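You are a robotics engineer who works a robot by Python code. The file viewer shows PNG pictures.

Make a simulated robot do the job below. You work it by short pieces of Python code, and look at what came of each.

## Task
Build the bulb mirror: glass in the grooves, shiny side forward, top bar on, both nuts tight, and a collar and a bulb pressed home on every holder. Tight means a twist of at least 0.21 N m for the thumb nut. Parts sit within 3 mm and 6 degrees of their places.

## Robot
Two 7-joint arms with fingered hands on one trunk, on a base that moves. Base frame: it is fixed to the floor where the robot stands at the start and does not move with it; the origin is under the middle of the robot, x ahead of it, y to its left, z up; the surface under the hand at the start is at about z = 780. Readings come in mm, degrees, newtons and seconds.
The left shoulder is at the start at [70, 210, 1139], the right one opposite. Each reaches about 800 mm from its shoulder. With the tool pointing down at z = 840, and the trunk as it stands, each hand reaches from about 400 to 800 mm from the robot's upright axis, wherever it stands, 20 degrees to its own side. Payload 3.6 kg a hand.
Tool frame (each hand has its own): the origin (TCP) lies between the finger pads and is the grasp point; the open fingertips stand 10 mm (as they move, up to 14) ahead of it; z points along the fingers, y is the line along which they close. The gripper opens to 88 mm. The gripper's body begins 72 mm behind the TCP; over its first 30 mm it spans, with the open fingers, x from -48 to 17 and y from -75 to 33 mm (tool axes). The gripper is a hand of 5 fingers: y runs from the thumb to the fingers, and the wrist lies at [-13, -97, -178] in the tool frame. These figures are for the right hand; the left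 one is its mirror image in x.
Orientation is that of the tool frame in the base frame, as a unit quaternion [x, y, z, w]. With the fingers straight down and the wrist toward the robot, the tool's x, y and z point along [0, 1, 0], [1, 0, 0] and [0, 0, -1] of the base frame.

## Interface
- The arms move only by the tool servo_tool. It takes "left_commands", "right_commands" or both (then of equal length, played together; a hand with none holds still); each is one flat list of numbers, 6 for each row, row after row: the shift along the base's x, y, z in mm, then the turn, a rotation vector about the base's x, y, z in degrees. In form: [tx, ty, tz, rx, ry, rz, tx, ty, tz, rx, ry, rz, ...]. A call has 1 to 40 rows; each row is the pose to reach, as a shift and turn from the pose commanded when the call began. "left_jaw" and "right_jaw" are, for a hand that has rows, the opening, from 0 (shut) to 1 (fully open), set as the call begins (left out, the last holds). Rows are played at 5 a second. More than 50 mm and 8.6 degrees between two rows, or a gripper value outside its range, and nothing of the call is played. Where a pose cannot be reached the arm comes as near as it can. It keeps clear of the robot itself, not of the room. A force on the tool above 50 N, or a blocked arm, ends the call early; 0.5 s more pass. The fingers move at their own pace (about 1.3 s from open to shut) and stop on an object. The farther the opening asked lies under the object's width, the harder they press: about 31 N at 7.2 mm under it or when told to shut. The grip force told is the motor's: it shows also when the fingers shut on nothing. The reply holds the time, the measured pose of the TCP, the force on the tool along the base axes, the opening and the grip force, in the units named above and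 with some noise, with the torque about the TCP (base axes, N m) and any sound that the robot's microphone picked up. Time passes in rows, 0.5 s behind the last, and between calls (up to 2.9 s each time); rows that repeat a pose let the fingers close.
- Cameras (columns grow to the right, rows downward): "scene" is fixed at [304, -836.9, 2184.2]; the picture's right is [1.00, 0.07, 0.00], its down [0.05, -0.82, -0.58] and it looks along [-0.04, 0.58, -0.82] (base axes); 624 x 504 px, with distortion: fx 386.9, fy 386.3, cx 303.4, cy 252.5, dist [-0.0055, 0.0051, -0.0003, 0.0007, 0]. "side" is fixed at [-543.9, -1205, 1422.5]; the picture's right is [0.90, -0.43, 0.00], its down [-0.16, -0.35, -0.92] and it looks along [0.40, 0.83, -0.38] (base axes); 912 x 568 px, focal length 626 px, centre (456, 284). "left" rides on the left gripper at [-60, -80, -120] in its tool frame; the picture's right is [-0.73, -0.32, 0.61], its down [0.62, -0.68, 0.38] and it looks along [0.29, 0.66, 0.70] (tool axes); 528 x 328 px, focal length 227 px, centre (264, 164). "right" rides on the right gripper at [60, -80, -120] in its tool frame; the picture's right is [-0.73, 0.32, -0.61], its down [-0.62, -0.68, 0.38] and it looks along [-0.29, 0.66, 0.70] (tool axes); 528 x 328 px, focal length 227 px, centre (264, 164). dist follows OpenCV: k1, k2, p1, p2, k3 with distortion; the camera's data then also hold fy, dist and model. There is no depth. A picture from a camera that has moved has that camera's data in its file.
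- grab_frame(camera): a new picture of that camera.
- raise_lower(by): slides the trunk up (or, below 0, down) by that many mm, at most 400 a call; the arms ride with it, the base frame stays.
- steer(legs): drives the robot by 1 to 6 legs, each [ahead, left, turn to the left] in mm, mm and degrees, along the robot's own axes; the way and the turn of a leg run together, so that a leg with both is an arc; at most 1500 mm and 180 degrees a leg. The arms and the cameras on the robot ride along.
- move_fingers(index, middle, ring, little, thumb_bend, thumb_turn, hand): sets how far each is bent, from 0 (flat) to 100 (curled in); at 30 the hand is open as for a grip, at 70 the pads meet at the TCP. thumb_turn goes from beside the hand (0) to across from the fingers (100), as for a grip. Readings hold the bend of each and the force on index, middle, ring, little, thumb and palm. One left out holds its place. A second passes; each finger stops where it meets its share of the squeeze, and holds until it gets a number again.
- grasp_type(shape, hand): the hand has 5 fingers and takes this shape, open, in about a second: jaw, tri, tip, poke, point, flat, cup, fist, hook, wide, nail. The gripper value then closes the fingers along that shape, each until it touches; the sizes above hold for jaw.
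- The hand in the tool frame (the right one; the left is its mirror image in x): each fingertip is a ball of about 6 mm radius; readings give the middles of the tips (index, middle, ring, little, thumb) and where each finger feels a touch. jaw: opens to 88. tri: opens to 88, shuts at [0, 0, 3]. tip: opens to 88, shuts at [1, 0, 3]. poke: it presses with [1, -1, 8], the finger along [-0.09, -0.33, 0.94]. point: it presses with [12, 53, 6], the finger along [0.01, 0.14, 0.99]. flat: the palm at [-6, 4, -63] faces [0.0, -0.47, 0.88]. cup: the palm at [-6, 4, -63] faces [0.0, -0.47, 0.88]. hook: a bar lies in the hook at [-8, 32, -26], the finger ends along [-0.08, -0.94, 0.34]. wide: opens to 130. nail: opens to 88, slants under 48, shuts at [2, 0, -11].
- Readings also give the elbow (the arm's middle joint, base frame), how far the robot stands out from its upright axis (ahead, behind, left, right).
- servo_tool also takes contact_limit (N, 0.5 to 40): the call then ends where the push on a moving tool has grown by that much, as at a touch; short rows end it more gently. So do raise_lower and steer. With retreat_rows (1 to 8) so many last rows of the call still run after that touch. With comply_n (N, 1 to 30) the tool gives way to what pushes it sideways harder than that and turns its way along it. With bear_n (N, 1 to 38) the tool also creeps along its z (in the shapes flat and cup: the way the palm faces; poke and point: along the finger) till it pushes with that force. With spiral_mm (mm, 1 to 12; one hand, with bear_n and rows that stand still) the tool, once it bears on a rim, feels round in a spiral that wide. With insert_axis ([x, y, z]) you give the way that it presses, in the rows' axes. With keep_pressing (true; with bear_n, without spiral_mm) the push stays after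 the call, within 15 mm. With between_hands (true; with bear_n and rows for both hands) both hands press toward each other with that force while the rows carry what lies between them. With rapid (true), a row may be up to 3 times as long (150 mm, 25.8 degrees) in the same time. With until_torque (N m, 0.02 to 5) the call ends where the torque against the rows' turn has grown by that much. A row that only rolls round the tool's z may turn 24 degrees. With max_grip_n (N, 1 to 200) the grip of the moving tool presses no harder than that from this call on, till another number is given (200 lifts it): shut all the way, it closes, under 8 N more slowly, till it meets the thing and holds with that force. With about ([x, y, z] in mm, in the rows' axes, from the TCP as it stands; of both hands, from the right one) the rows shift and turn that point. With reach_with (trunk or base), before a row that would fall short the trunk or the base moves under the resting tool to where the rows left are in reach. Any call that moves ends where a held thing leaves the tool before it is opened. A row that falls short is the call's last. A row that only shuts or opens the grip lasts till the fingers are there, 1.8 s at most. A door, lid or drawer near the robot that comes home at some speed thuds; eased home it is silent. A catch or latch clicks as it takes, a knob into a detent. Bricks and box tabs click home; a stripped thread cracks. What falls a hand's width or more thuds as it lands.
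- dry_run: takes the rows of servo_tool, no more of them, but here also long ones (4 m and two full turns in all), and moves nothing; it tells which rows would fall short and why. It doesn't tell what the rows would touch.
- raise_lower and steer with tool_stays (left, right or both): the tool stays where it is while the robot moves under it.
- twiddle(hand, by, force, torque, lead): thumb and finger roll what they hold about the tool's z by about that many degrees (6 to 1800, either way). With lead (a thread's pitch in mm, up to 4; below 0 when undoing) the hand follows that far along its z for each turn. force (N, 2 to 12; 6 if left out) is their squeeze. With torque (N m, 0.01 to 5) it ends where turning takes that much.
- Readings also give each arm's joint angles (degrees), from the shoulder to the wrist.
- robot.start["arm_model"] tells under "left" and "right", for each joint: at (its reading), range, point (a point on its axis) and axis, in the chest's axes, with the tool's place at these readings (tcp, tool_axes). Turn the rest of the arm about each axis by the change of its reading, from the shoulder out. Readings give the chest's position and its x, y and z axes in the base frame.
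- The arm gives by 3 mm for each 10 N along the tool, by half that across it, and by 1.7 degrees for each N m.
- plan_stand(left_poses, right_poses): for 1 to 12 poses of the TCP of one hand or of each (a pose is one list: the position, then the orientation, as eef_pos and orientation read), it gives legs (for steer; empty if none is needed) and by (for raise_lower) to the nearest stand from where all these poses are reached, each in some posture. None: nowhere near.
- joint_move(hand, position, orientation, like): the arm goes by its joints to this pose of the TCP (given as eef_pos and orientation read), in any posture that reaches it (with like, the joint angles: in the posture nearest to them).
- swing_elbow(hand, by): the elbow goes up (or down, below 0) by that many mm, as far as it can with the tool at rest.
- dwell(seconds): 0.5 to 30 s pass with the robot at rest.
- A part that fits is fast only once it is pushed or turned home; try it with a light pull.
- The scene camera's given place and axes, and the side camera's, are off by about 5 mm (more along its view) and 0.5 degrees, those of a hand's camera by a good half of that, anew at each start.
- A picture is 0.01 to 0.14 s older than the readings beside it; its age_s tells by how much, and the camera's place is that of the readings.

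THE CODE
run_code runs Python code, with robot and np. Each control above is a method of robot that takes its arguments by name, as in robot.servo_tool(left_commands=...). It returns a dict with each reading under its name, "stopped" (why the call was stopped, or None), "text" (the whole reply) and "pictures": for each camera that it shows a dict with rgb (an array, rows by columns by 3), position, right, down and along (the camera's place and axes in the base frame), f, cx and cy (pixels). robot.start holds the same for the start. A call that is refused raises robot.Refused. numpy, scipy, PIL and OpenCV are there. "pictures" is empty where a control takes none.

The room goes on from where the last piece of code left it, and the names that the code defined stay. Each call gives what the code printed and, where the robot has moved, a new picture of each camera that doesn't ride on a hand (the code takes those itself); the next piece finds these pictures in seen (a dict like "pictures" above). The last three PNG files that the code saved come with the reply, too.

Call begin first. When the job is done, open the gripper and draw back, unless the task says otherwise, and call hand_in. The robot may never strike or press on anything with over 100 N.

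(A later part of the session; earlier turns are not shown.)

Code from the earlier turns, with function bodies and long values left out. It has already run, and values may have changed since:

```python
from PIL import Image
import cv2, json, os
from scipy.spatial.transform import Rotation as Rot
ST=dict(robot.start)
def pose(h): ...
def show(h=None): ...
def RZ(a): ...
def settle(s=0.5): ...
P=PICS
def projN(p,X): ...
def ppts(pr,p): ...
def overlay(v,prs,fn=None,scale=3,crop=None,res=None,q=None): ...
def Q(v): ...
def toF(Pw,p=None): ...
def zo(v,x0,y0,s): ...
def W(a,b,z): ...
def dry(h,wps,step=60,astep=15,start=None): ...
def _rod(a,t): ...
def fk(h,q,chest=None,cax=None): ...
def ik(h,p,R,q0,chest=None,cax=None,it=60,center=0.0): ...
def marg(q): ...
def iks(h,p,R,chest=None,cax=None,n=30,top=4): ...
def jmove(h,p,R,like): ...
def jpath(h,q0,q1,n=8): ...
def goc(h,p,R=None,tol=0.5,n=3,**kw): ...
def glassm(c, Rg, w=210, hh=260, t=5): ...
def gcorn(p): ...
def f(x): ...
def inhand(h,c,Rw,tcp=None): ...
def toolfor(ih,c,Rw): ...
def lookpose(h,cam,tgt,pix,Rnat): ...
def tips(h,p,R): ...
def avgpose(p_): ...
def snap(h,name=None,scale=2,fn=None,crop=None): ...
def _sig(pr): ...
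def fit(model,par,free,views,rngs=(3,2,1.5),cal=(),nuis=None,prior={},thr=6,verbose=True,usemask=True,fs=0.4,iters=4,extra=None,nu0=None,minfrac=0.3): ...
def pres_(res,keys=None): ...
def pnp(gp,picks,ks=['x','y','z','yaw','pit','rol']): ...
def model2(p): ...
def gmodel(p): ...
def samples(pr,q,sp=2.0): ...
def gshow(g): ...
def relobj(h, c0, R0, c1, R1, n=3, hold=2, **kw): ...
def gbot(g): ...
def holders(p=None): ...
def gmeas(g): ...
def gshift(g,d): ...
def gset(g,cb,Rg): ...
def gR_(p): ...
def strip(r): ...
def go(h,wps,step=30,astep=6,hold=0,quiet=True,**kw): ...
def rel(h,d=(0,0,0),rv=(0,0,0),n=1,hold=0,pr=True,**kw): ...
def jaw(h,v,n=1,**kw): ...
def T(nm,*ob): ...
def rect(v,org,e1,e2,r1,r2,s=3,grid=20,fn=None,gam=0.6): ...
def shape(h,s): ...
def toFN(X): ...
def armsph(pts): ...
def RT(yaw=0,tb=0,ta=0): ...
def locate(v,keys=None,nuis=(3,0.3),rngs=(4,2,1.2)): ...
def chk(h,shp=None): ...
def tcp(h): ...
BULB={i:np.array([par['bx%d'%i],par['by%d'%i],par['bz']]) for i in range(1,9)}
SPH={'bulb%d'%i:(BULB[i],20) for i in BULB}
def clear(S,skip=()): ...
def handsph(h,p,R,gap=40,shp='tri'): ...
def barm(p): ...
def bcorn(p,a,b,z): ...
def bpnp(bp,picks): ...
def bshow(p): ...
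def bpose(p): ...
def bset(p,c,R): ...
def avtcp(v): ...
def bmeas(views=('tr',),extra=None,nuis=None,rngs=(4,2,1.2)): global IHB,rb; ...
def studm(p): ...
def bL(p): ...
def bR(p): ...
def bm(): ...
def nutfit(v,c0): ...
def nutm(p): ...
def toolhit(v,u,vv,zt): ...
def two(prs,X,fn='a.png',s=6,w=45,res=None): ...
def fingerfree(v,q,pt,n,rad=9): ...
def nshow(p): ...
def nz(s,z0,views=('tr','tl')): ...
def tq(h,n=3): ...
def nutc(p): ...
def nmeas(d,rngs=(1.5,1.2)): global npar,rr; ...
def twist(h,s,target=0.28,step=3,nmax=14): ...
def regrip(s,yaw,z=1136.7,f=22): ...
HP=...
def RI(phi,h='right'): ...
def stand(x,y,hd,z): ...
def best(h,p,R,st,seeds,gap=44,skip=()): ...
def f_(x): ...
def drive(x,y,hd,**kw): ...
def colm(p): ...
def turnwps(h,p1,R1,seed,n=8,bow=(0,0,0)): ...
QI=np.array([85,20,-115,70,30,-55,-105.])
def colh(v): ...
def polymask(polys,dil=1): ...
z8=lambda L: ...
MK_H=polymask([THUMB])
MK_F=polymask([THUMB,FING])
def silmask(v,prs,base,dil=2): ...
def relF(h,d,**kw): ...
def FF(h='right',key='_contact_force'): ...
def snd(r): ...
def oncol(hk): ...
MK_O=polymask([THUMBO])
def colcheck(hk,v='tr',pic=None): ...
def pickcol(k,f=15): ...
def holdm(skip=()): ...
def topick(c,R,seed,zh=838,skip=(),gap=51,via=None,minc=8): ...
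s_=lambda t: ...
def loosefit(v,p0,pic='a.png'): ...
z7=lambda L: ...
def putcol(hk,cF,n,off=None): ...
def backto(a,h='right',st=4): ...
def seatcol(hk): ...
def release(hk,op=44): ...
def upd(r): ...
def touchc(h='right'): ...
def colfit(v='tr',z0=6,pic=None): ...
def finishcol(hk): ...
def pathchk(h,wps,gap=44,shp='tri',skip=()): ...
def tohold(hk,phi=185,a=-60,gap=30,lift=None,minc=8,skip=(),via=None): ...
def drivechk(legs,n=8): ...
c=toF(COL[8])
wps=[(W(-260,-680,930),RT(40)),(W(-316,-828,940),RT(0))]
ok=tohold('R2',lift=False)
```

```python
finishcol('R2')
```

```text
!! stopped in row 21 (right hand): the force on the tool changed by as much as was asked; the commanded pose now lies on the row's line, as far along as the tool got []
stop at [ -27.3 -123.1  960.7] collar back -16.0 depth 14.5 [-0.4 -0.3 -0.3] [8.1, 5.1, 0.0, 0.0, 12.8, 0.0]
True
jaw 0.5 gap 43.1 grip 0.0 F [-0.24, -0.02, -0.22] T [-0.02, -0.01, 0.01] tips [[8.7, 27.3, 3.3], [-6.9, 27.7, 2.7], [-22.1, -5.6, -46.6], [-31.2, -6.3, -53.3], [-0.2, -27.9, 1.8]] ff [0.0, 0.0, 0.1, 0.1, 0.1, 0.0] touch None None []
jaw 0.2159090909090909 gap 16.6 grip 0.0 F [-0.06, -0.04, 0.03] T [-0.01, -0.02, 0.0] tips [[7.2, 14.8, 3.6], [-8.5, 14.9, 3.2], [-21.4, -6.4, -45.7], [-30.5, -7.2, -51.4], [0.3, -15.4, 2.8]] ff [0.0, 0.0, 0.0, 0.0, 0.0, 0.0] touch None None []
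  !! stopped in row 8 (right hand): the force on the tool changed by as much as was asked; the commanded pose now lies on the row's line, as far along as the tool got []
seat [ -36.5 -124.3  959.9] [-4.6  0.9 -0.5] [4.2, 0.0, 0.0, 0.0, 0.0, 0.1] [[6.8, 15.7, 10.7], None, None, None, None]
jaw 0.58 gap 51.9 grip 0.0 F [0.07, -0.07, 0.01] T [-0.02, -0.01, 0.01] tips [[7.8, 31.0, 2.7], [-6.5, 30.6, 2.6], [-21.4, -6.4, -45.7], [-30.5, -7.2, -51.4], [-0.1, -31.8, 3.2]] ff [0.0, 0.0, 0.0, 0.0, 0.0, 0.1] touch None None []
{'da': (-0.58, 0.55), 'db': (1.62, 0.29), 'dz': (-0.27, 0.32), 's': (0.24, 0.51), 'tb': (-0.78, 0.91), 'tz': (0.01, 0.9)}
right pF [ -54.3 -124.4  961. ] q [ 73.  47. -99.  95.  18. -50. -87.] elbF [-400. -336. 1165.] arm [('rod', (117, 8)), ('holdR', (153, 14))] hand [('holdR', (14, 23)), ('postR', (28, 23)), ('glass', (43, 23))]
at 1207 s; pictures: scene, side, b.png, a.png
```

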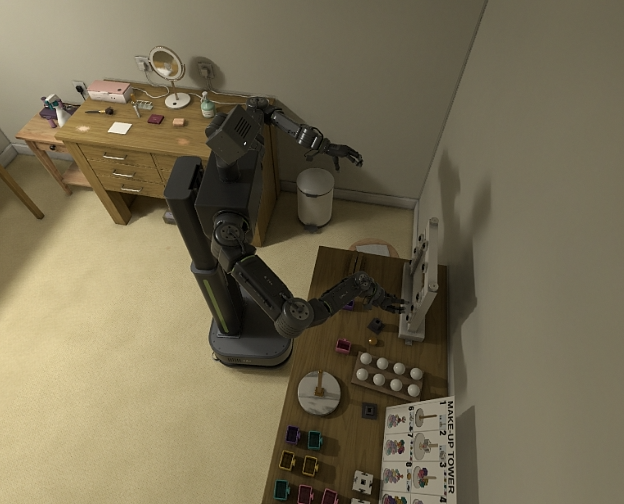

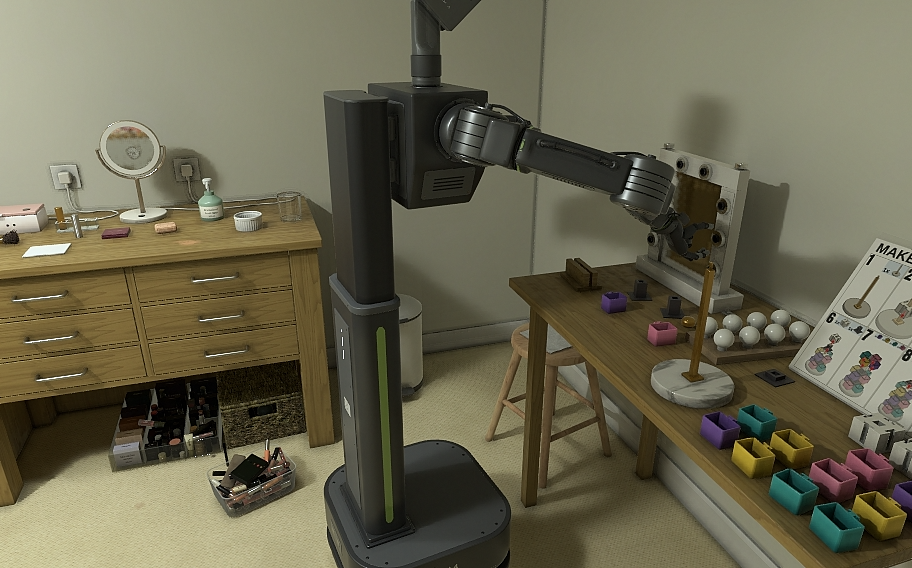

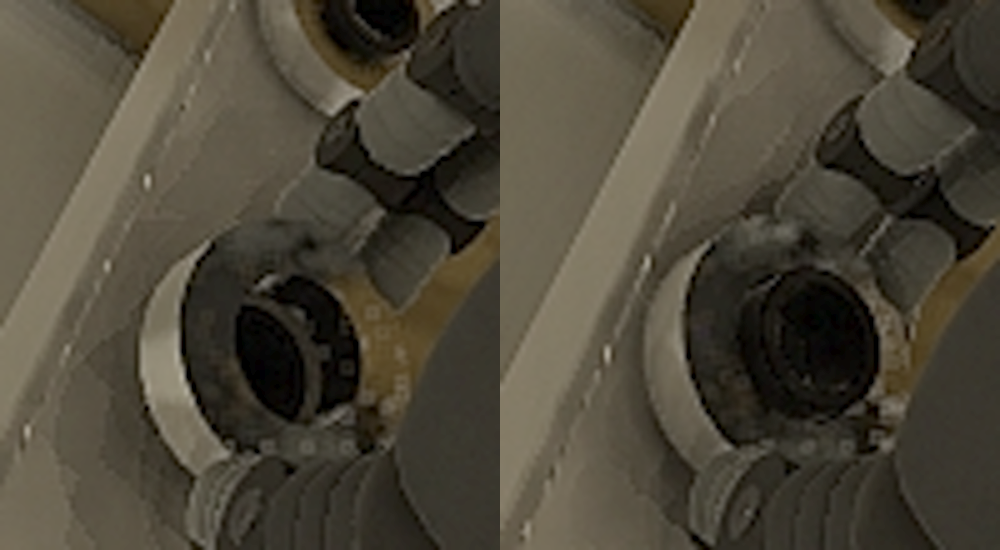

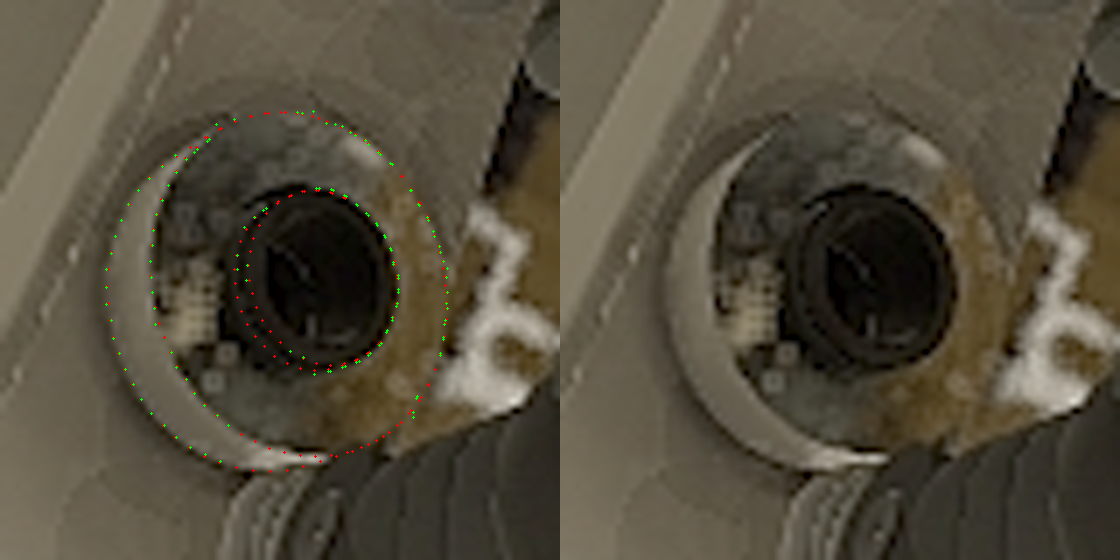

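```python
print({k:np.round(toF(BULB[k]),1).tolist() for k in BULB})
res=[]
for x in(-110,-50,10):
  for y in(-330,-230,-130):
    for hd in(-22,-8,6):
        st=stand(x,y,hd,1230);ms=[];cs=[]
        for k,yaw in((1,-51),(4,-51),(5,-51),(8,-51),(8,-15),(5,-15)):
            for z in(824,):
                o=best('left',np.array([*BULB[k][:2],z]),RT(yaw),st,[[65,30,-105,95,20,-45,65]]);ms.append(o[1] if o else -9);cs.append(o[2][1][0] if o else -9)
        for hk in('R1','R3','TR','TL','L3','L1'):
            o=best('left',W(-60,*HP[hk]),RI(185,'left'),st,[QI]);ms.append(o[1] if o else -9);cs.append(o[2][1][0] if o else -9)
        res.append((round(min(ms)),x,y,hd,np.round(ms).astype(int).tolist(),cs))
for r_ in sorted(res,reverse=True)[:10]: print(r_)
```

```text
{1: [-153.8, -287.3, 824.4], 2: [-94.1, -293.8, 824.4], 3: [-34.6, -300.5, 824.4], 4: [25.1, -307.1, 824.4], 5: [-160.4, -346.9, 824.4], 6: [-100.8, -353.5, 824.4], 7: [-41.1, -360.0, 824.4], 8: [18.5, -366.7, 824.4]}
(19, -50, -330, -22, [41, 26, 43, 37, 42, 19, 33, 20, 21, 31, 22, 46], [132, 22, 111, 74, 71, 54, 109, 158, 171, 171, 158, 102])
(16, 10, -330, -8, [41, 36, 42, 28, 28, 16, 28, 17, 17, 25, 32, 49], [132, 18, 111, 68, 71, 54, 109, 158, 171, 171, 158, 102])
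(7, 10, -230, -22, [39, 42, 35, 34, 32, 13, 13, 7, 7, 10, 21, 39], [131, 9, 111, 48, 71, 54, 109, 158, 171, 171, 158, 102])
(7, 10, -330, -22, [30, 41, 32, 40, 33, 11, 25, 7, 8, 18, 33, 38], [132, 10, 111, 40, 71, 54, 109, 158, 171, 171, 158, 102])
(-9, 10, -130, 6, [8, -9, -9, -9, -9, -9, 21, 18, 22, 25, 33, 43], [132, -9, -9, -9, -9, -9, 109, 158, 171, 171, 158, 102])
(-9, 10, -130, -8, [27, -9, 16, -9, -9, 9, 13, 14, 16, 19, 24, 38], [132, -9, 111, -9, -9, 54, 109, 158, 171, 171, 158, 102])
(-9, 10, -130, -22, [37, -9, 35, -9, -9, 16, 6, 8, 8, 10, 15, 33], [130, -9, 111, -9, -9, 54, 109, 158, 171, 171, 158, 102])
(-9, 10, -230, 6, [27, -9, 18, -9, -9, 12, 24, 19, 25, 31, 39, 44], [132, -9, 111, -9, -9, 54, 109, 158, 171, 171, 158, 102])
(-9, 10, -230, -8, [42, -9, 35, -9, -9, 16, 17, 13, 18, 19, 28, 45], [132, -9, 111, -9, -9, 54, 109, 158, 171, 171, 158, 102])
(-9, 10, -330, 6, [40, -9, 35, -9, -9, 20, 33, 25, 28, 35, 34, 41], [132, -9, 111, -9, -9, 54, 109, 158, 171, 171, 158, 102])
at 1207 s; pictures: none, as the robot has not moved
```

```python
go('right',[(W(-115,-110,965),None)],step=15,hold=1)
wps=turnwps('right',W(-255,-200,950),RT(5),np.array([55,78,-102,120,20,-55,85.]))
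if pathchk('right',wps,gap=51)>20:
    go('right',wps,step=30,astep=6,hold=1);chk('right')
    legs=[(-250,-10,-4),(-305,-370,-14)]
    if drivechk(legs,n=14)>70:
        for L in legs:
            r=drive(*L)
            if r['stopped']: break
chk('right');chk('left');show('left')
```

```text
q1 [ 72.  79. -93. 127.  39. -57.  68.] 0.0
path hand (79, 'sp1', 18, [-121.0, -114.0, 965.0]) arm (118, 'rod', 8) margin 13 q end [ 57.  79. -77. 127.  40. -58.  65.]
right pF [-253.8 -200.3  950.3] q [ 38.  77. -56. 127.  40. -61.  60.] elbF [-537. -442. 1173.] arm [('rod', (145, 12)), ('pink', (268, 14))] hand [('pink', (121, 23)), ('bulb1', (137, 23)), ('sp1', (142, 20))]
{'left': (238, 'rod', -305, -370), 'right': (97, 'rod', -183, 15)}
base [-252.1, -11.1, -3.8] None []
base [-306.0, -366.0, -13.8] None []
right pF [-509.8 -767.5  949.4] q [ 38.  77. -56. 127.  40. -61.  60.] elbF [-845. -933. 1174.] arm [('boxes', (331, 14)), ('table', (353, 14))] hand [('boxes', (149, 20)), ('table', (173, 20)), ('boxes2', (241, 19))]
left pF [-447.3 -204.1 1117.1] q [-46.  79.  44. 144.  32. -39.  59.] elbF [-812.   89. 1192.] arm [('rod', (411, 14)), ('table', (426, 14))] hand [('rod', (238, 20)), ('table', (310, 17)), ('tbase', (333, 17))]
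left p [ 198.3 -215.7 1117.1] y [0.755, -0.359, 0.549] z [0.466, -0.295, -0.834] F [0.1, 0.8, 0.2] T [0.0, -0.02, 0.01] gap 87.8 grip 0.0
   q [-46.2, 79.0, 43.6, 143.8, 31.8, -39.0, 58.7] elbow [-121.7, 119.7, 1192.7] ff [0.0, 0.0, 0.1, 0.0, 0.0, 0.1]
   stopped: None t 1219.6 base [-306.0, -366.0, -13.8] chest [-303.4, -365.0, 1235.9]
at 1220 s; pictures: scene, side
```

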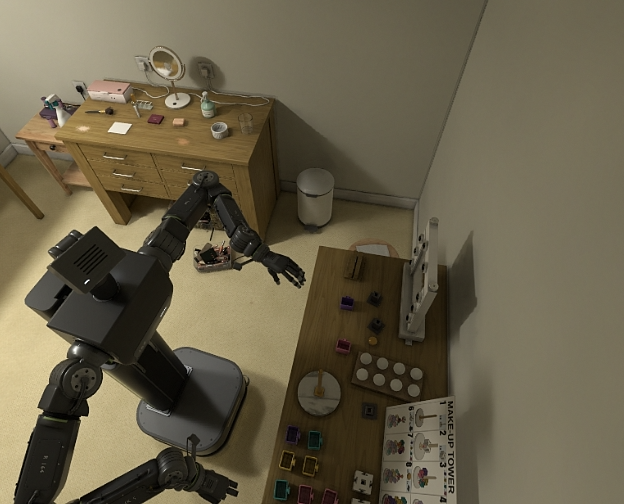

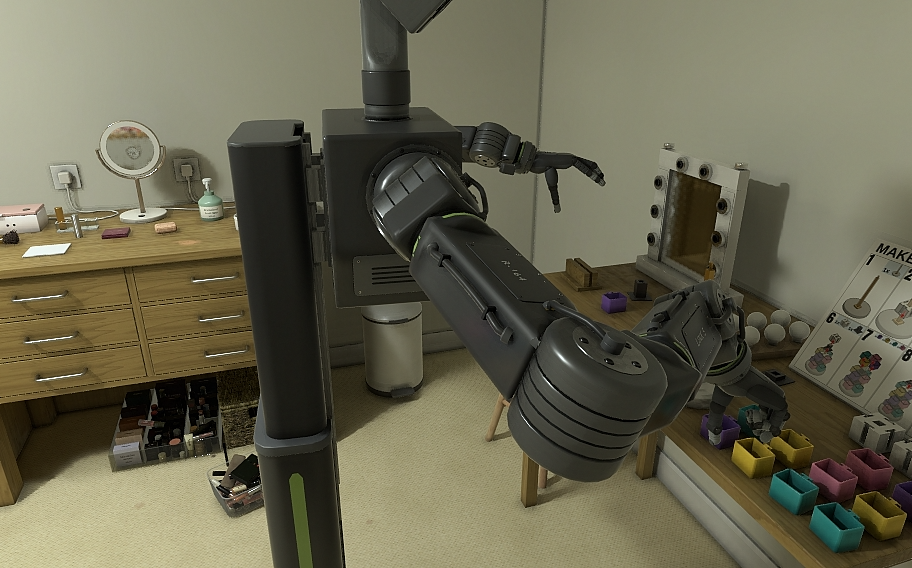

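```python
shape('left','tri')
jmove('left',W(-490,-200,965),RT(-40),np.array([70,50,-105,110,35,-45,50.]))
chk('left')
jaw('left',0.58,n=2,max_grip_n=18)
drivechk([(-25,-340,-14)],n=10)
```

```text
tri 86.6 [[-6.3, 48.4, 2.0], [7.4, 50.0, 3.1], [20.7, -6.5, -42.7], [31.4, -8.0, -46.4], [0.2, -50.0, 1.2]] []
ik [  81.   86. -100.  130.   65.  -40.   19.] 0.0 elbow [ -64.3  102.8 1221.3]
left p [ 157.2 -206.8  965. ] y [0.676, -0.737, 0.003] z [0.004, -0.0, -1.0] F [-0.3, -0.2, -0.6] T [-0.01, -0.01, -0.05] gap 86.6 grip 0.1
   q [60.7, 85.9, -81.0, 130.2, 63.0, -40.2, 19.3] elbow [-65.3, 104.1, 1218.4] ff [0.0, 0.0, 0.1, 0.0, 0.1, 0.1]
   stopped: None t 1224.7 base [-306.0, -366.1, -13.8] chest [-302.4, -369.1, 1242.6]
[]
left pF [-489.2 -200.7  965. ] q [ 61.  86. -81. 130.  63. -40.  19.] elbF [-751.   77. 1221.] arm [('table', (343, 14)), ('rod', (349, 14))] hand [('table', (179, 23)), ('tbase', (200, 20)), ('rod', (205, 18))]
jaw 0.58 gap 51.0 grip 0.0 F [0.01, -0.24, 0.1] T [0.0, 0.01, 0.02] tips [[-7.4, 31.3, 4.5], [6.9, 31.7, 3.2], [20.6, -5.9, -45.7], [31.5, -7.1, -52.9], [0.4, -30.5, 2.5]] ff [0.0, 0.1, 0.1, 0.0, 0.1, 0.1] touch None None []
{'left': (133, 'holdR', -25, -340), 'right': (113, 'white', -25, -340)}
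at 1226 s; pictures: scene, side
```

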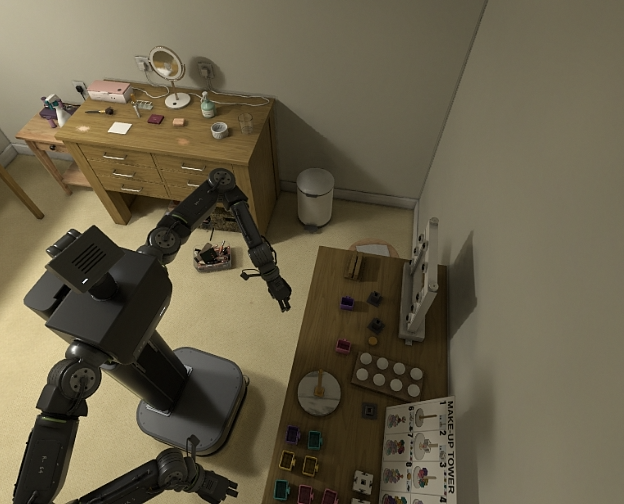

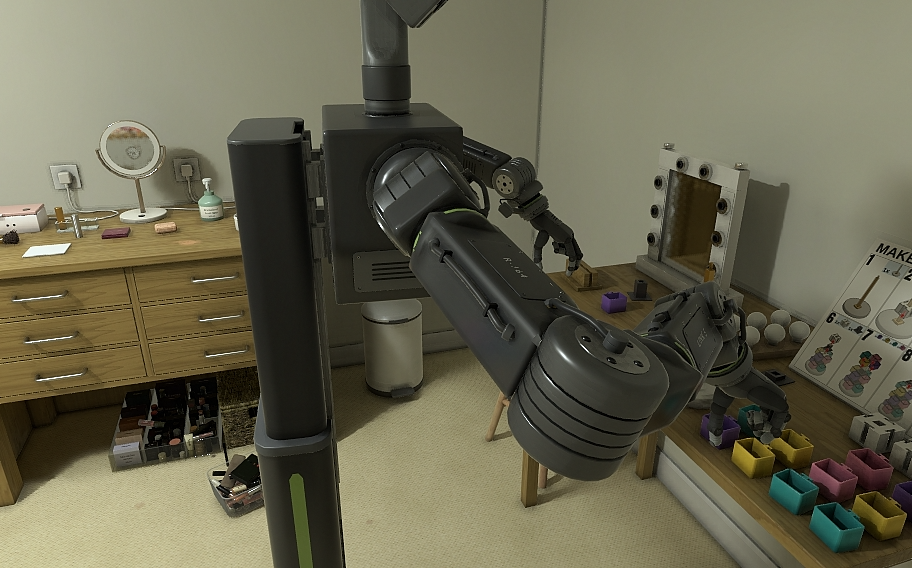

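```python
r=drive(-25,-340,-14);chk('left');chk('right')
c=toF(BULB[1]);wps=[(W(c[0],c[1],915),RT(-51)),(W(c[0],c[1],880),None)]
if pathchk('left',wps,gap=51)>15: go('left',wps,step=20,hold=2);chk('left')
snap('left','tl',fn='a.png')
```

```text
base [-27.1, -338.6, -14.2] None []
left pF [-217.2 -140.3  965.6] q [ 61.  86. -81. 130.  63. -40.  19.] elbF [-477.  139. 1220.] arm [('bar', (205, 14)), ('holdR', (224, 14))] hand [('holdR', (136, 13)), ('sp1', (136, 23)), ('purple', (137, 17))]
right pF [-238.7 -707.1  949.2] q [ 36.  76. -55. 127.  39. -61.  60.] elbF [-572. -874. 1175.] arm [('rod', (244, 14)), ('boxes', (256, 14))] hand [('white', (113, 20)), ('boxes2', (118, 23)), ('boxes', (119, 17))]
path hand (36, 'bulb1', 17, [-154.0, -287.0, 880.0]) arm (133, 'bar', 14) margin 15 q end [ 59.  51. -86. 107.  53. -42.  21.]
left pF [-152.1 -286.4  879.2] q [ 58.  51. -84. 107.  53. -42.  19.] elbF [-350.   39. 1132.] arm [('bar', (132, 14)), ('holdR', (135, 14))] hand [('bulb1', (35, 20)), ('bulb2', (36, 23)), ('bulb5', (39, 20))]
at 1232 s; pictures: scene, side, a.png
```

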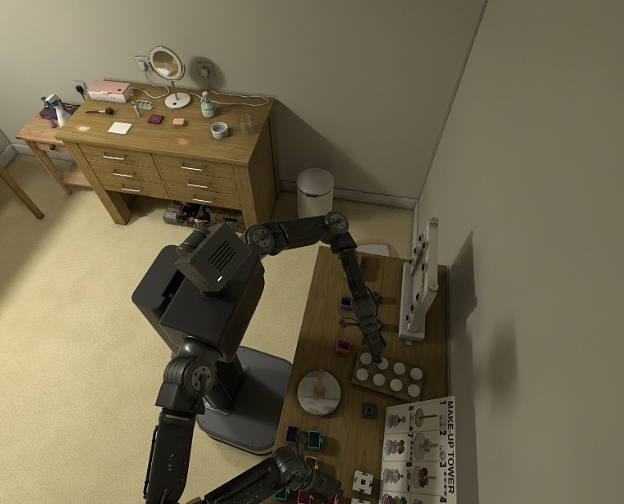

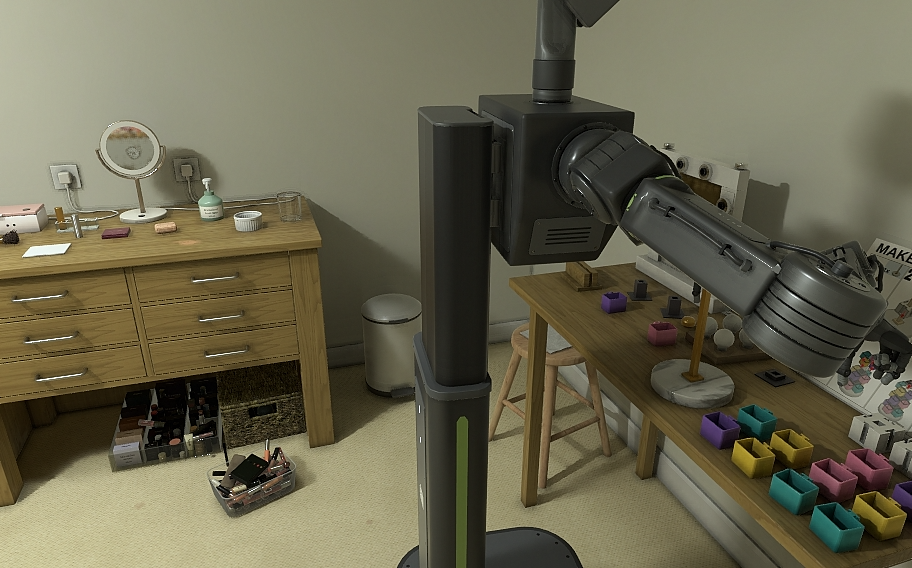

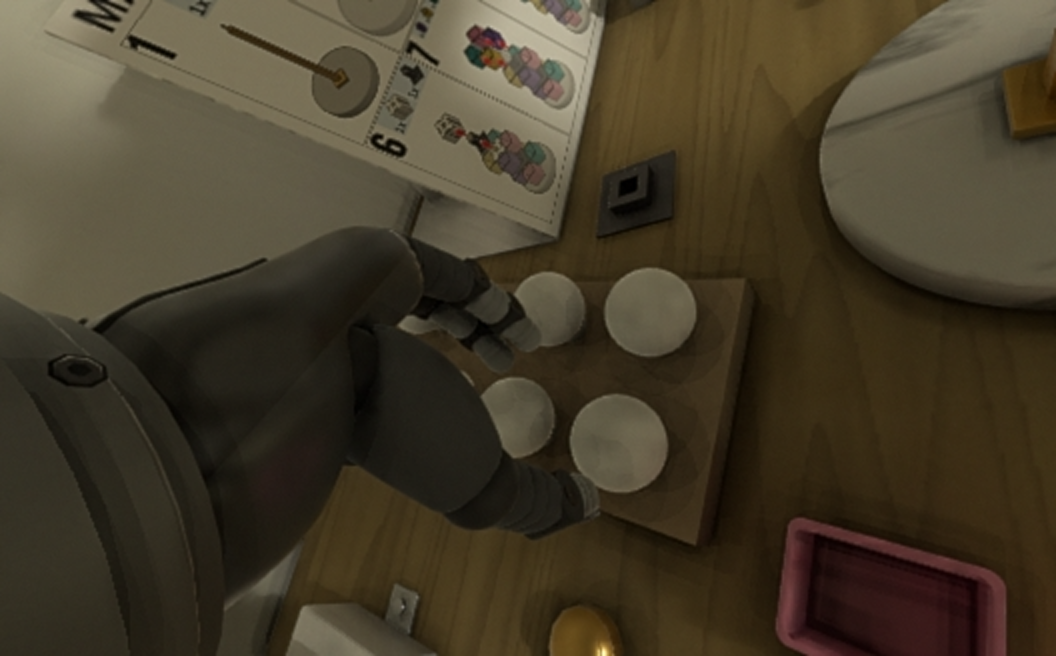

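```python
MIR=lambda M:M[:,::-1].copy()
MKL_O=MIR(MK_O);MKL_H=MIR(MK_H);MKL_F=MIR(MK_F)
def sphm(p): return {'s':(('sph',np.array([p['x'],p['y'],p['z']]),p['R']),1)}
def bulbloc(k,v='tl',pic=None):
    P[v]['mask']=MKL_O
    rr=fit(sphm,dict(x=BULB[k][0],y=BULB[k][1],z=824.4,R=20),['x','y','z'],[v],rngs=(4,2,1.2),prior=dict(z=(824.4,0.5)),thr=4,verbose=False,minfrac=0.2)
    c=np.array([rr['par'][x] for x in'xyz']);print('bulb',k,np.round(toF(c),1),'moved',np.round(c-BULB[k],1),'n',sum(map(len,rr['rs'])),'med',np.round(np.median(np.abs(np.concatenate(rr['rs']))),2))
    if pic:
        u=projN(Q(v),c)[0].astype(int);overlay(v,sphm(rr['par']),pic,6,(u[0]-45,u[1]-45,u[0]+45,u[1]+45),res=rr)
    return c
def pickbulb(k,f=18,zt=3.0,lift=32):
    snap('left','tl');c=bulbloc(k,pic='b.png');tp,tR=avtcp('tl')
    if np.linalg.norm(c-BULB[k])>4: print('CHECK');return False
    d=c-tR.apply([0,-0.8,zt])-tp
    r=rel('left',[d[0],d[1],0],n=1,pr=False)
    r=rel('left',[0,0,d[2]],n=10,pr=False,contact_limit=2.5)
    if r['stopped']: print('EARLY TOUCH',toF(tcp('left')),ST.get('left_touch'));return False
    settle(0.5);snap('left','tl0');tp,tR=avtcp('tl0');e=tR.inv().apply(c-tp);print('centre in tool',np.round(e,1))
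    jaw('left',0.0,n=4,max_grip_n=f)
    r=rel('left',(0,0,lift),n=lift//4,hold=1,pr=False);SPH.pop('bulb%d'%k,None);print('F',ST['left_contact_force'],'gap',ST['left_finger_gap'],ST['left_finger forces'],ST['left_touch']);return not r['stopped']
ok=pickbulb(1);print(ok)
snap('left','tl',fn='a.png',scale=7,crop=(225,140,345,260))
```

```text
bulb 1 [-154.6 -287.3  824.8] moved [-0.9  0.   0.5] n 58 med 0.19
centre in tool [0.5 0.3 3.3]
jaw 0.0 gap 31.5 grip 13.2 F [0.26, -0.07, 0.3] T [0.03, 0.02, 0.0] tips [[-7.6, 20.4, 4.0], [7.8, 22.2, 2.4], [21.6, -6.0, -52.2], [29.7, -5.2, -57.0], [0.3, -24.4, 1.5]] ff [5.9, 6.8, 0.1, 0.0, 12.9, 0.0] touch [[-5.9, 18.3, 4.4], [5.4, 19.2, 3.1], None, None, [0.1, -20.6, 3.2]] None []
F [-0.1, 0.7, 0.2] gap 31.7 [6.5, 6.5, 0.1, 0.0, 12.7, 0.0] [[-5.8, 18.1, 3.9], [5.4, 19.5, 2.8], None, None, [0.4, -20.7, 3.3]]
True
at 1240 s; pictures: scene, side, b.png, a.png
```

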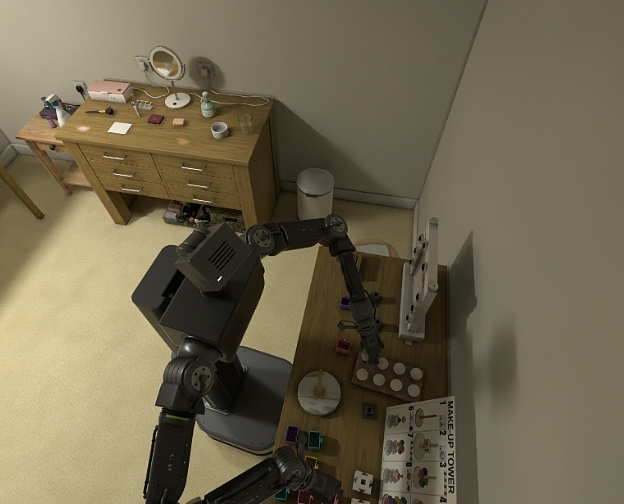

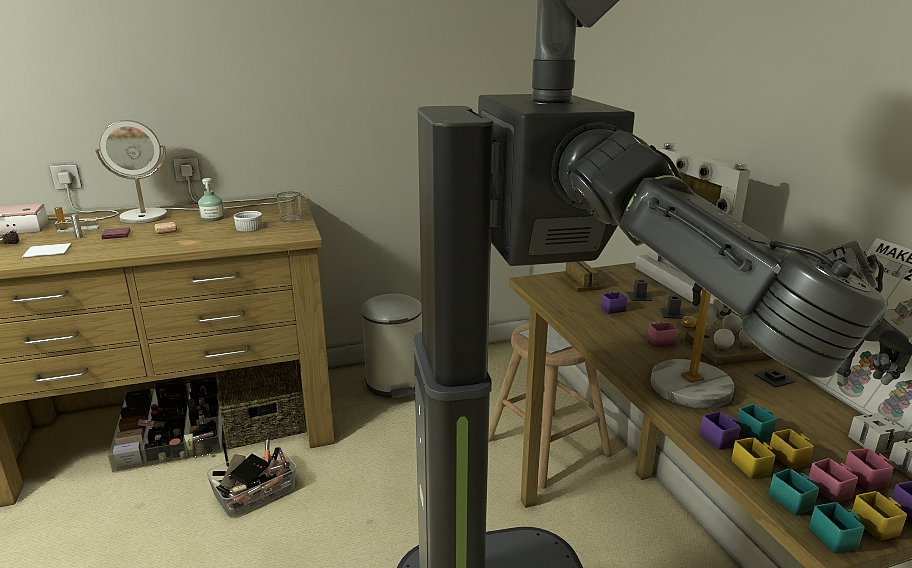

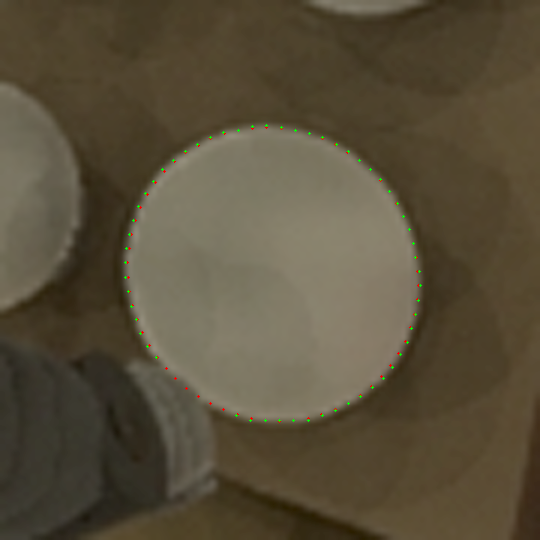

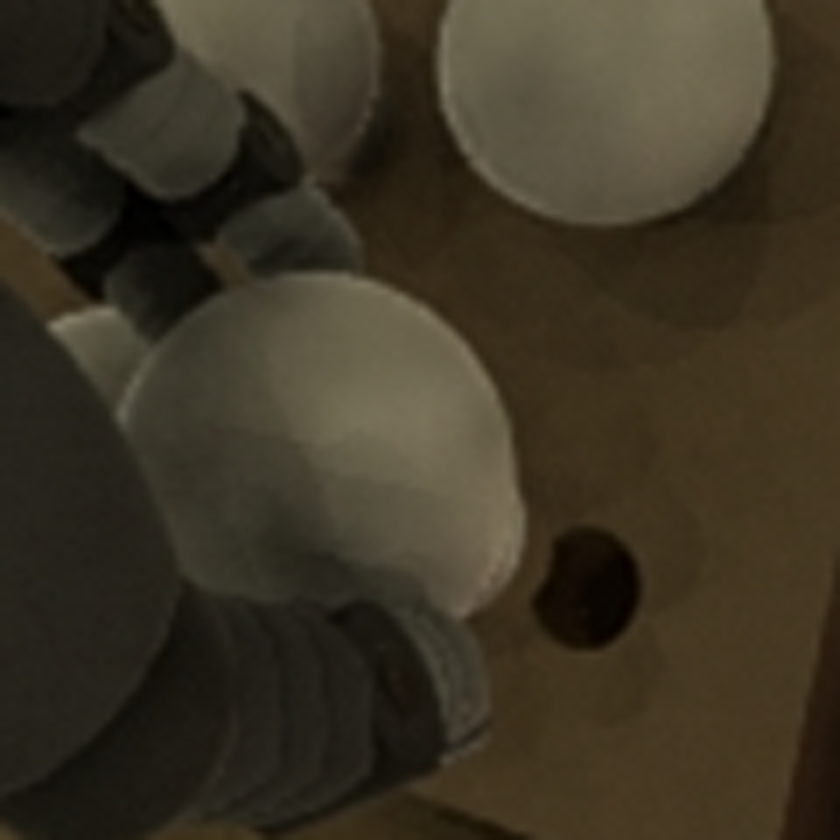

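```python
go('left',(W(-175,-260,925),None),step=20);
wps=turnwps('left',W(-130,100,965),RI(185,'left'),QI)
if pathchk('left',wps,gap=32)>30:
    r=go('left',wps,step=30,astep=6,hold=1);chk('left')
    go('left',(W(-100,125,960),RI(185,'left')),step=12,hold=2);chk('left')
print(ST['left_finger forces'],ST['left_touch'])
snap('left','tl',fn='b.png');overlay('tl',{},'a.png',8,(225,140,345,260));
```

```text
q1 [  73.   97. -110.  108.   -1.  -13.  -83.] 0.0
path hand (86, 'sp2', 18, [-140.0, 21.0, 957.0]) arm (154, 'bar', 14) margin 16 q end [ 53.  97. -92. 108. -11. -13. -72.]
left pF [-129.4   99.9  963.6] q [ 49.  97. -88. 108.  -7. -13. -74.] elbF [-531.  151. 1246.] arm [('stand', (189, 14)), ('purple', (227, 14))] hand [('holdL', (90, 20)), ('stand', (98, 18)), ('postL', (104, 20))]
left pF [-98.9 125.  961.6] q [ 46.  93. -82.  99.   1.  -8. -83.] elbF [-512.  149. 1233.] arm [('stand', (183, 14)), ('holdL', (198, 14))] hand [('holdL', (59, 20)), ('postL', (73, 20)), ('glass', (87, 23))]
[7.8, 8.3, 0.0, 0.0, 15.5, 0.0] [[-5.8, 17.9, 3.7], [7.3, 18.2, 3.2], None, None, [0.0, -20.8, 3.3]]
at 1249 s; pictures: scene, side, b.png, a.png
```

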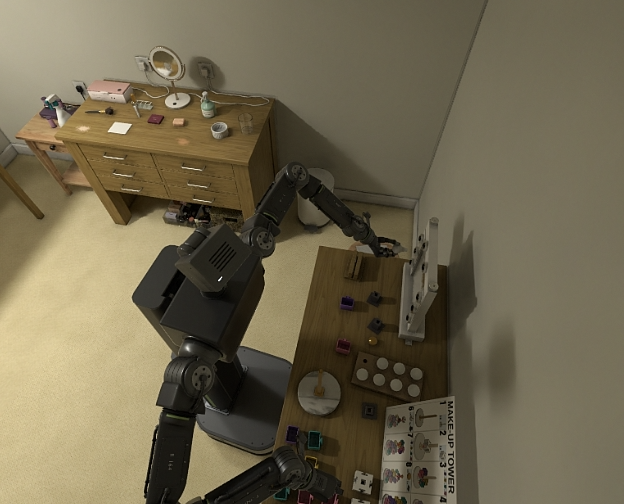

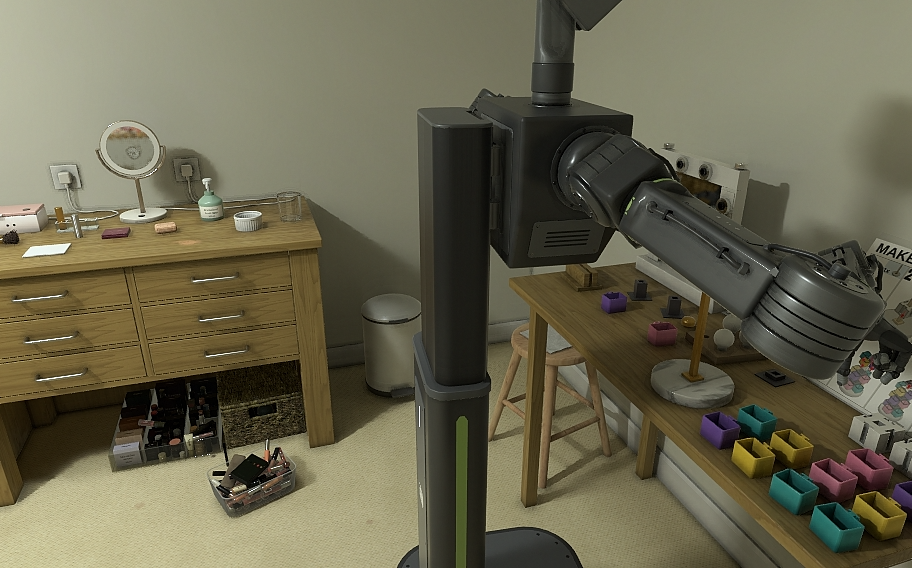

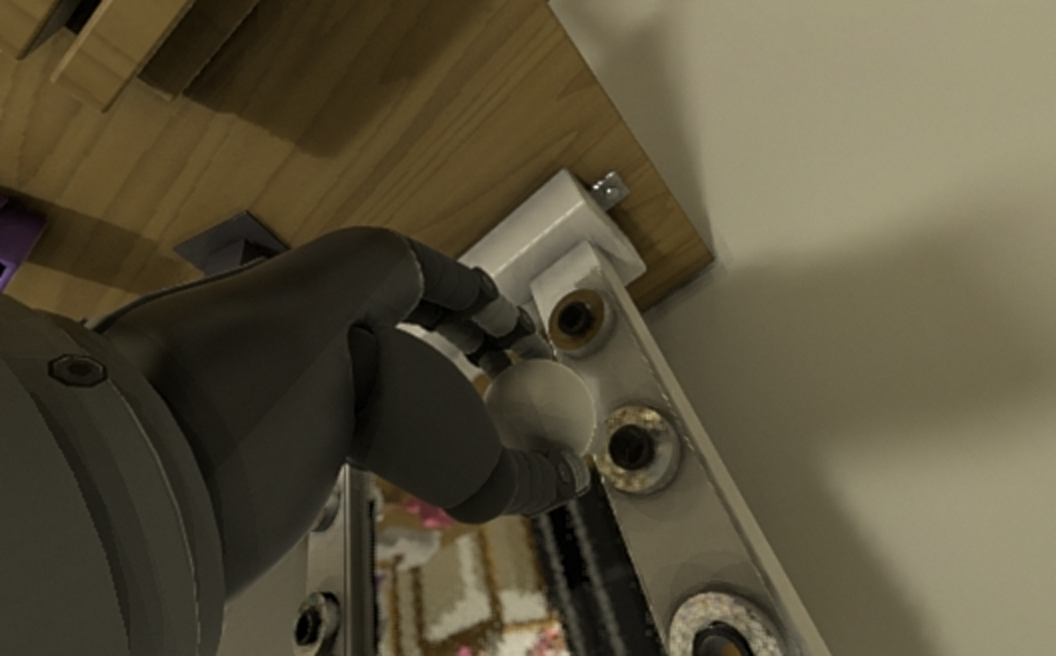

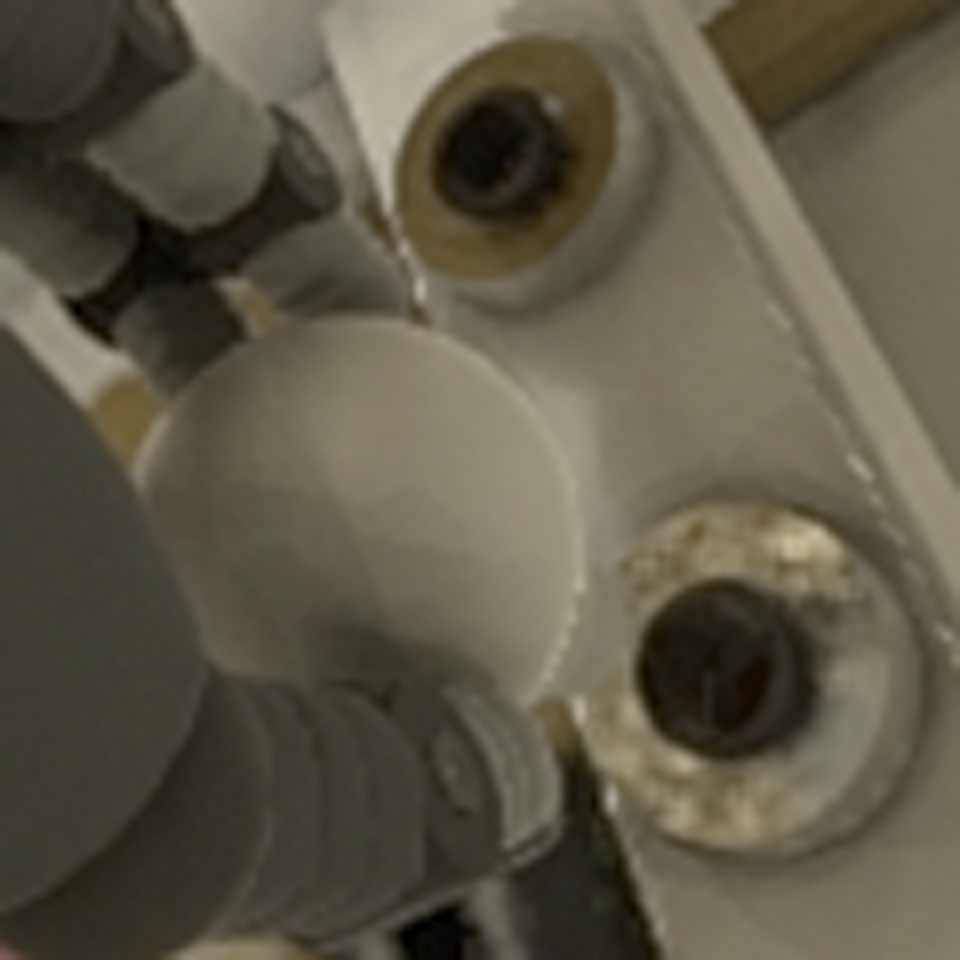

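```python
ims=[]
for i,(b,z) in enumerate(((100,975),(80,975),(60,990))):
    go('left',(W(-100,b,z),None),step=12,hold=2);snap('left','s%d'%i);ims.append(overlay('s%d'%i,{},None,9,(265,190,325,255)))
Image.fromarray(np.hstack(ims)).save('a.png')
```

```text
at 1252 s; pictures: scene, side, a.png
```

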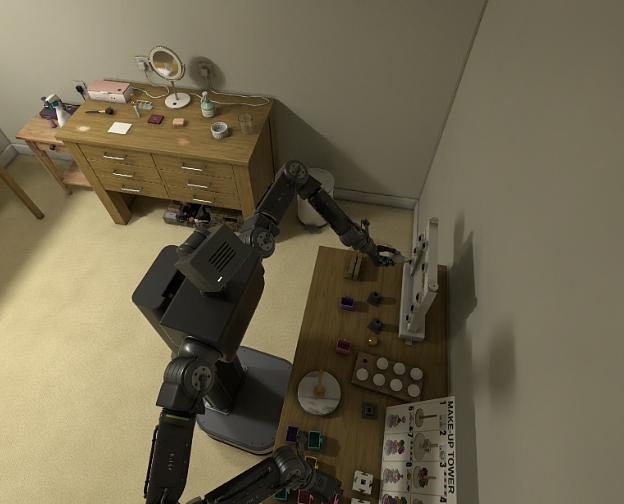

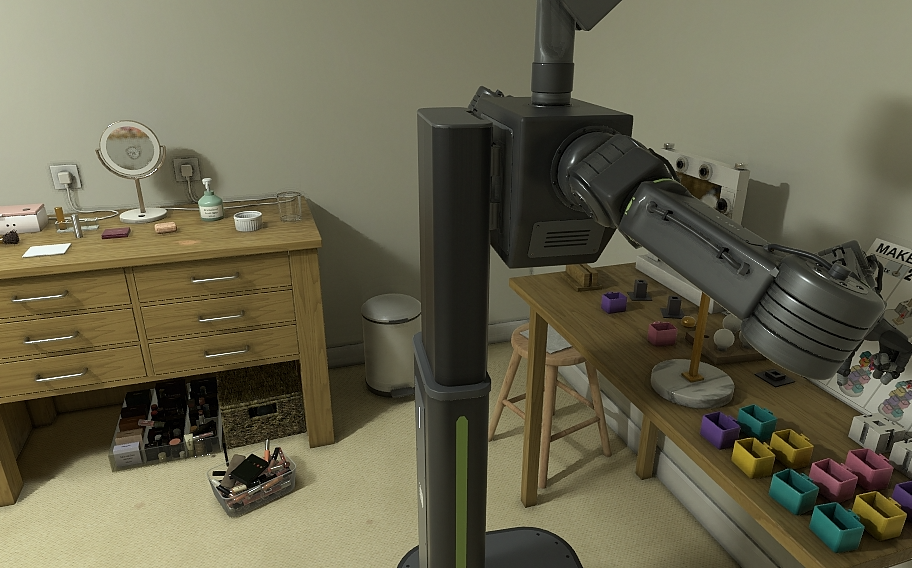

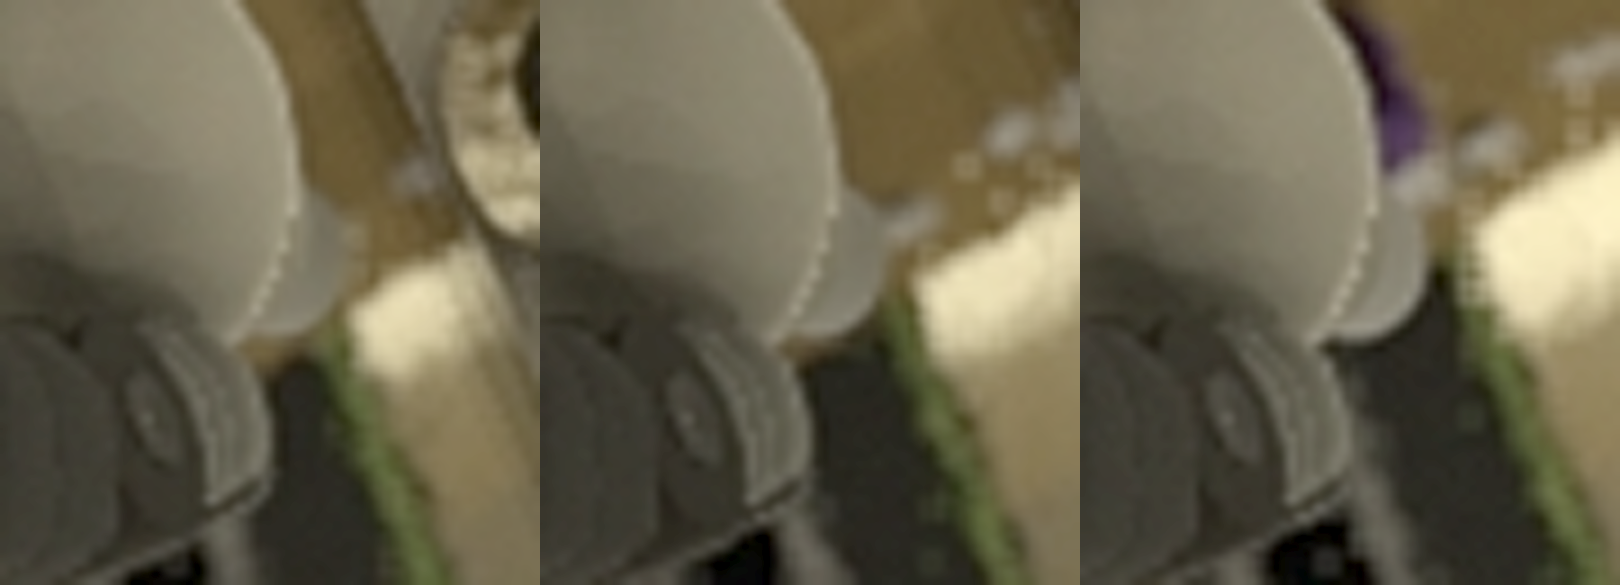

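```python
def spheres_of(h,p=None,R=None,q=None,gap=None):
    if p is None: p,R=pose(h);q=ST[h+'_joint angles']
    return np.vstack([handsph(h,p,R,gap or ST[h+'_finger_gap'],'tri'),armsph(fk(h,q)[2])])
def sdist(A,B): return float((np.linalg.norm(A[:,None,:3]-B[None,:,:3],axis=2)-A[:,None,3]-B[None,:,3]).min())
pl=W(-90,-45,1104);Rl=RI(185,'left');ql,e,_=ik('left',pl,Rl,QI,center=10);SL=spheres_of('left',pl,Rl,ql,32);print(np.round(ql),e)
out=[]
tgt=W(-55,-45,1104)
for cam in((-85,-250,1130),(-110,-250,1130),(-85,-230,1180)):
  for pix in((130,110),(200,70),(120,200),(330,60)):
    for nm,Rn in(('d60',RT(60)),('d90',RT(90)),('d60p',RT(60,0,30)),('d30p',RT(30,-30,0)),('f',RI(270)),('f2',RI(300)),('f3',RI(230))):
        p_,R_=lookpose('right',W(*cam),tgt,pix,Rn)
        o=best('right',p_,R_,(None,None),[[70,40,-100,100,40,-40,30],[70,40,-100,100,40,-40,-60]])
        if o:
            S=spheres_of('right',p_,R_,o[3],51);hc=clear(S)[0];dl=sdist(S,SL)
            out.append((min(o[1],hc[1][0]/2,dl/2),cam,pix,nm,round(o[1]),hc,round(dl),o[3].tolist(),np.round(toF(p_)).tolist()))
out.sort(key=lambda x:-x[0])
for o in out[:8]: print(o)
```

```text
[  96.   88. -103.  129.   39.  -50. -111.] 2.711645408542347e-10
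(17.368608595644318, (-110, -250, 1130), (200, 70), 'f3', 17, ('nutR', (66, 17)), 52, [79.0, -6.0, -84.0, 70.0, -47.0, -4.0, 18.0], [-58.0, -122.0, 1202.0])
(17.07434456628744, (-110, -250, 1130), (130, 110), 'f', 17, ('nutR', (59, 17)), 70, [92.0, -6.0, -102.0, 63.0, 54.0, 23.0, -40.0], [-63.0, -122.0, 1206.0])
(16.246019239705124, (-110, -250, 1130), (200, 70), 'f', 16, ('nutR', (43, 17)), 64, [83.0, -7.0, -87.0, 65.0, -19.0, -3.0, 15.0], [-30.0, -131.0, 1192.0])
(15.434939886081846, (-110, -250, 1130), (130, 110), 'f2', 15, ('nutR', (38, 17)), 89, [78.0, -8.0, -78.0, 56.0, -7.0, 17.0, 17.0], [-36.0, -130.0, 1198.0])
(15.360194222535563, (-85, -250, 1130), (130, 110), 'f3', 15, ('nutR', (77, 16)), 41, [91.0, -8.0, -103.0, 58.0, 35.0, 35.0, -43.0], [-90.0, -112.0, 1203.0])
(15.1536778811188, (-85, -250, 1130), (200, 70), 'f3', 15, ('nutR', (58, 16)), 53, [85.0, -8.0, -92.0, 60.0, 39.0, 12.0, -54.0], [-43.0, -117.0, 1201.0])
(14.0, (-110, -250, 1130), (200, 70), 'f2', 15, ('nutR', (28, 17)), 75, [87.0, -8.0, -91.0, 59.0, -0.0, -1.0, 15.0], [-14.0, -137.0, 1178.0])
(13.759643727802235, (-110, -250, 1130), (130, 110), 'f3', 19, ('bar', (89, 16)), 28, [88.0, -4.0, -98.0, 70.0, 39.0, 20.0, -57.0], [-104.0, -112.0, 1202.0])
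at 1252 s; pictures: none, as the robot has not moved
```

```python
z8L=lambda L:[(225+x/8,140+y/8) for x,y in L]
THL=z8L([(0,320),(130,480),(200,660),(280,680),(440,670),(520,700),(560,800),(560,850),(300,960),(0,960)])
FGL=z8L([(0,0),(180,0),(200,60),(280,100),(340,200),(410,300),(330,310),(240,340),(160,400),(90,330),(0,250)])
MKB_H=polymask([THL],1)|MKL_H*(np.arange(528)[None,:]<245);MKB_F=polymask([THL,FGL],1)|MKL_F*(np.arange(528)[None,:]<245)
MKB_H=MKB_H.astype(np.uint8);MKB_F=MKB_F.astype(np.uint8)
def bulbh(v):
    tp,tR=avtcp(v)
    def m(p):
        c=tp+tR.apply([p['x'],p['y'],p['z']]);n=(tR*Rot.from_euler('xy',[p['rx'],p['ry']],degrees=True)).apply([0,0,1])
        def outside(v_,q,pt,nn):
            u=projN(q,ppts(('sph',c,20.),q)).astype(np.float32);H=cv2.convexHull(u)
            return np.array([cv2.pointPolygonTest(H,(float(a),float(b)),True)<-1.3 for a,b in pt])
        return {'s':(('sph',c,20.),0),'t':(('cyl',c+18*n,c+p['L']*n,p['r']),0,None,outside)}
    return m
import functools
ims=[]
for v in('s0','s1','s2'):
    P[v]['mask']=MKB_H;m=bulbh(v)
    p0=dict(x=0,y=-0.8,z=3.3,rx=0,ry=0,L=36,r=6.5)
    r1=fit(lambda p:{'s':m(p)['s']},p0,['x','y','z'],[v],rngs=(3,2,1),prior=dict(z=(3.3,0.5),y=(-1,0.8)),thr=3,verbose=False,minfrac=0.2);pres_(r1)
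    r2=fit(lambda p:{'t':m(p)['t']},r1['par'],['L','r','rx','ry'],[v],rngs=(3,2,1),prior=dict(rx=(0,1.5),ry=(0,1.5)),thr=3,verbose=False,minfrac=0.2);pres_(r2)
    r2['obs']+=r1['obs'];ims.append(overlay(v,m(r2['par']),None,7,(240,170,315,245),res=r2))
Image.fromarray(np.hstack(ims)).save('a.png')
```

```text
{'x': (1.08, 0.2), 'y': (-0.57, 0.34), 'z': (3.12, 0.44)}
{'rx': (-0.51, 1.21), 'ry': (-0.63, 1.01), 'L': (36.98, 1.86), 'r': (6.62, 0.45)}
{'x': (1.0, 0.2), 'y': (-0.64, 0.34), 'z': (3.14, 0.44)}
{'rx': (-0.51, 1.21), 'ry': (-0.65, 1.01), 'L': (36.53, 1.75), 'r': (6.85, 0.5)}
{'x': (1.06, 0.2), 'y': (-0.61, 0.34), 'z': (3.16, 0.44)}
{'rx': (-0.29, 1.21), 'ry': (-0.35, 1.0), 'L': (36.72, 1.69), 'r': (6.74, 0.46)}
at 1252 s; pictures: a.png
```

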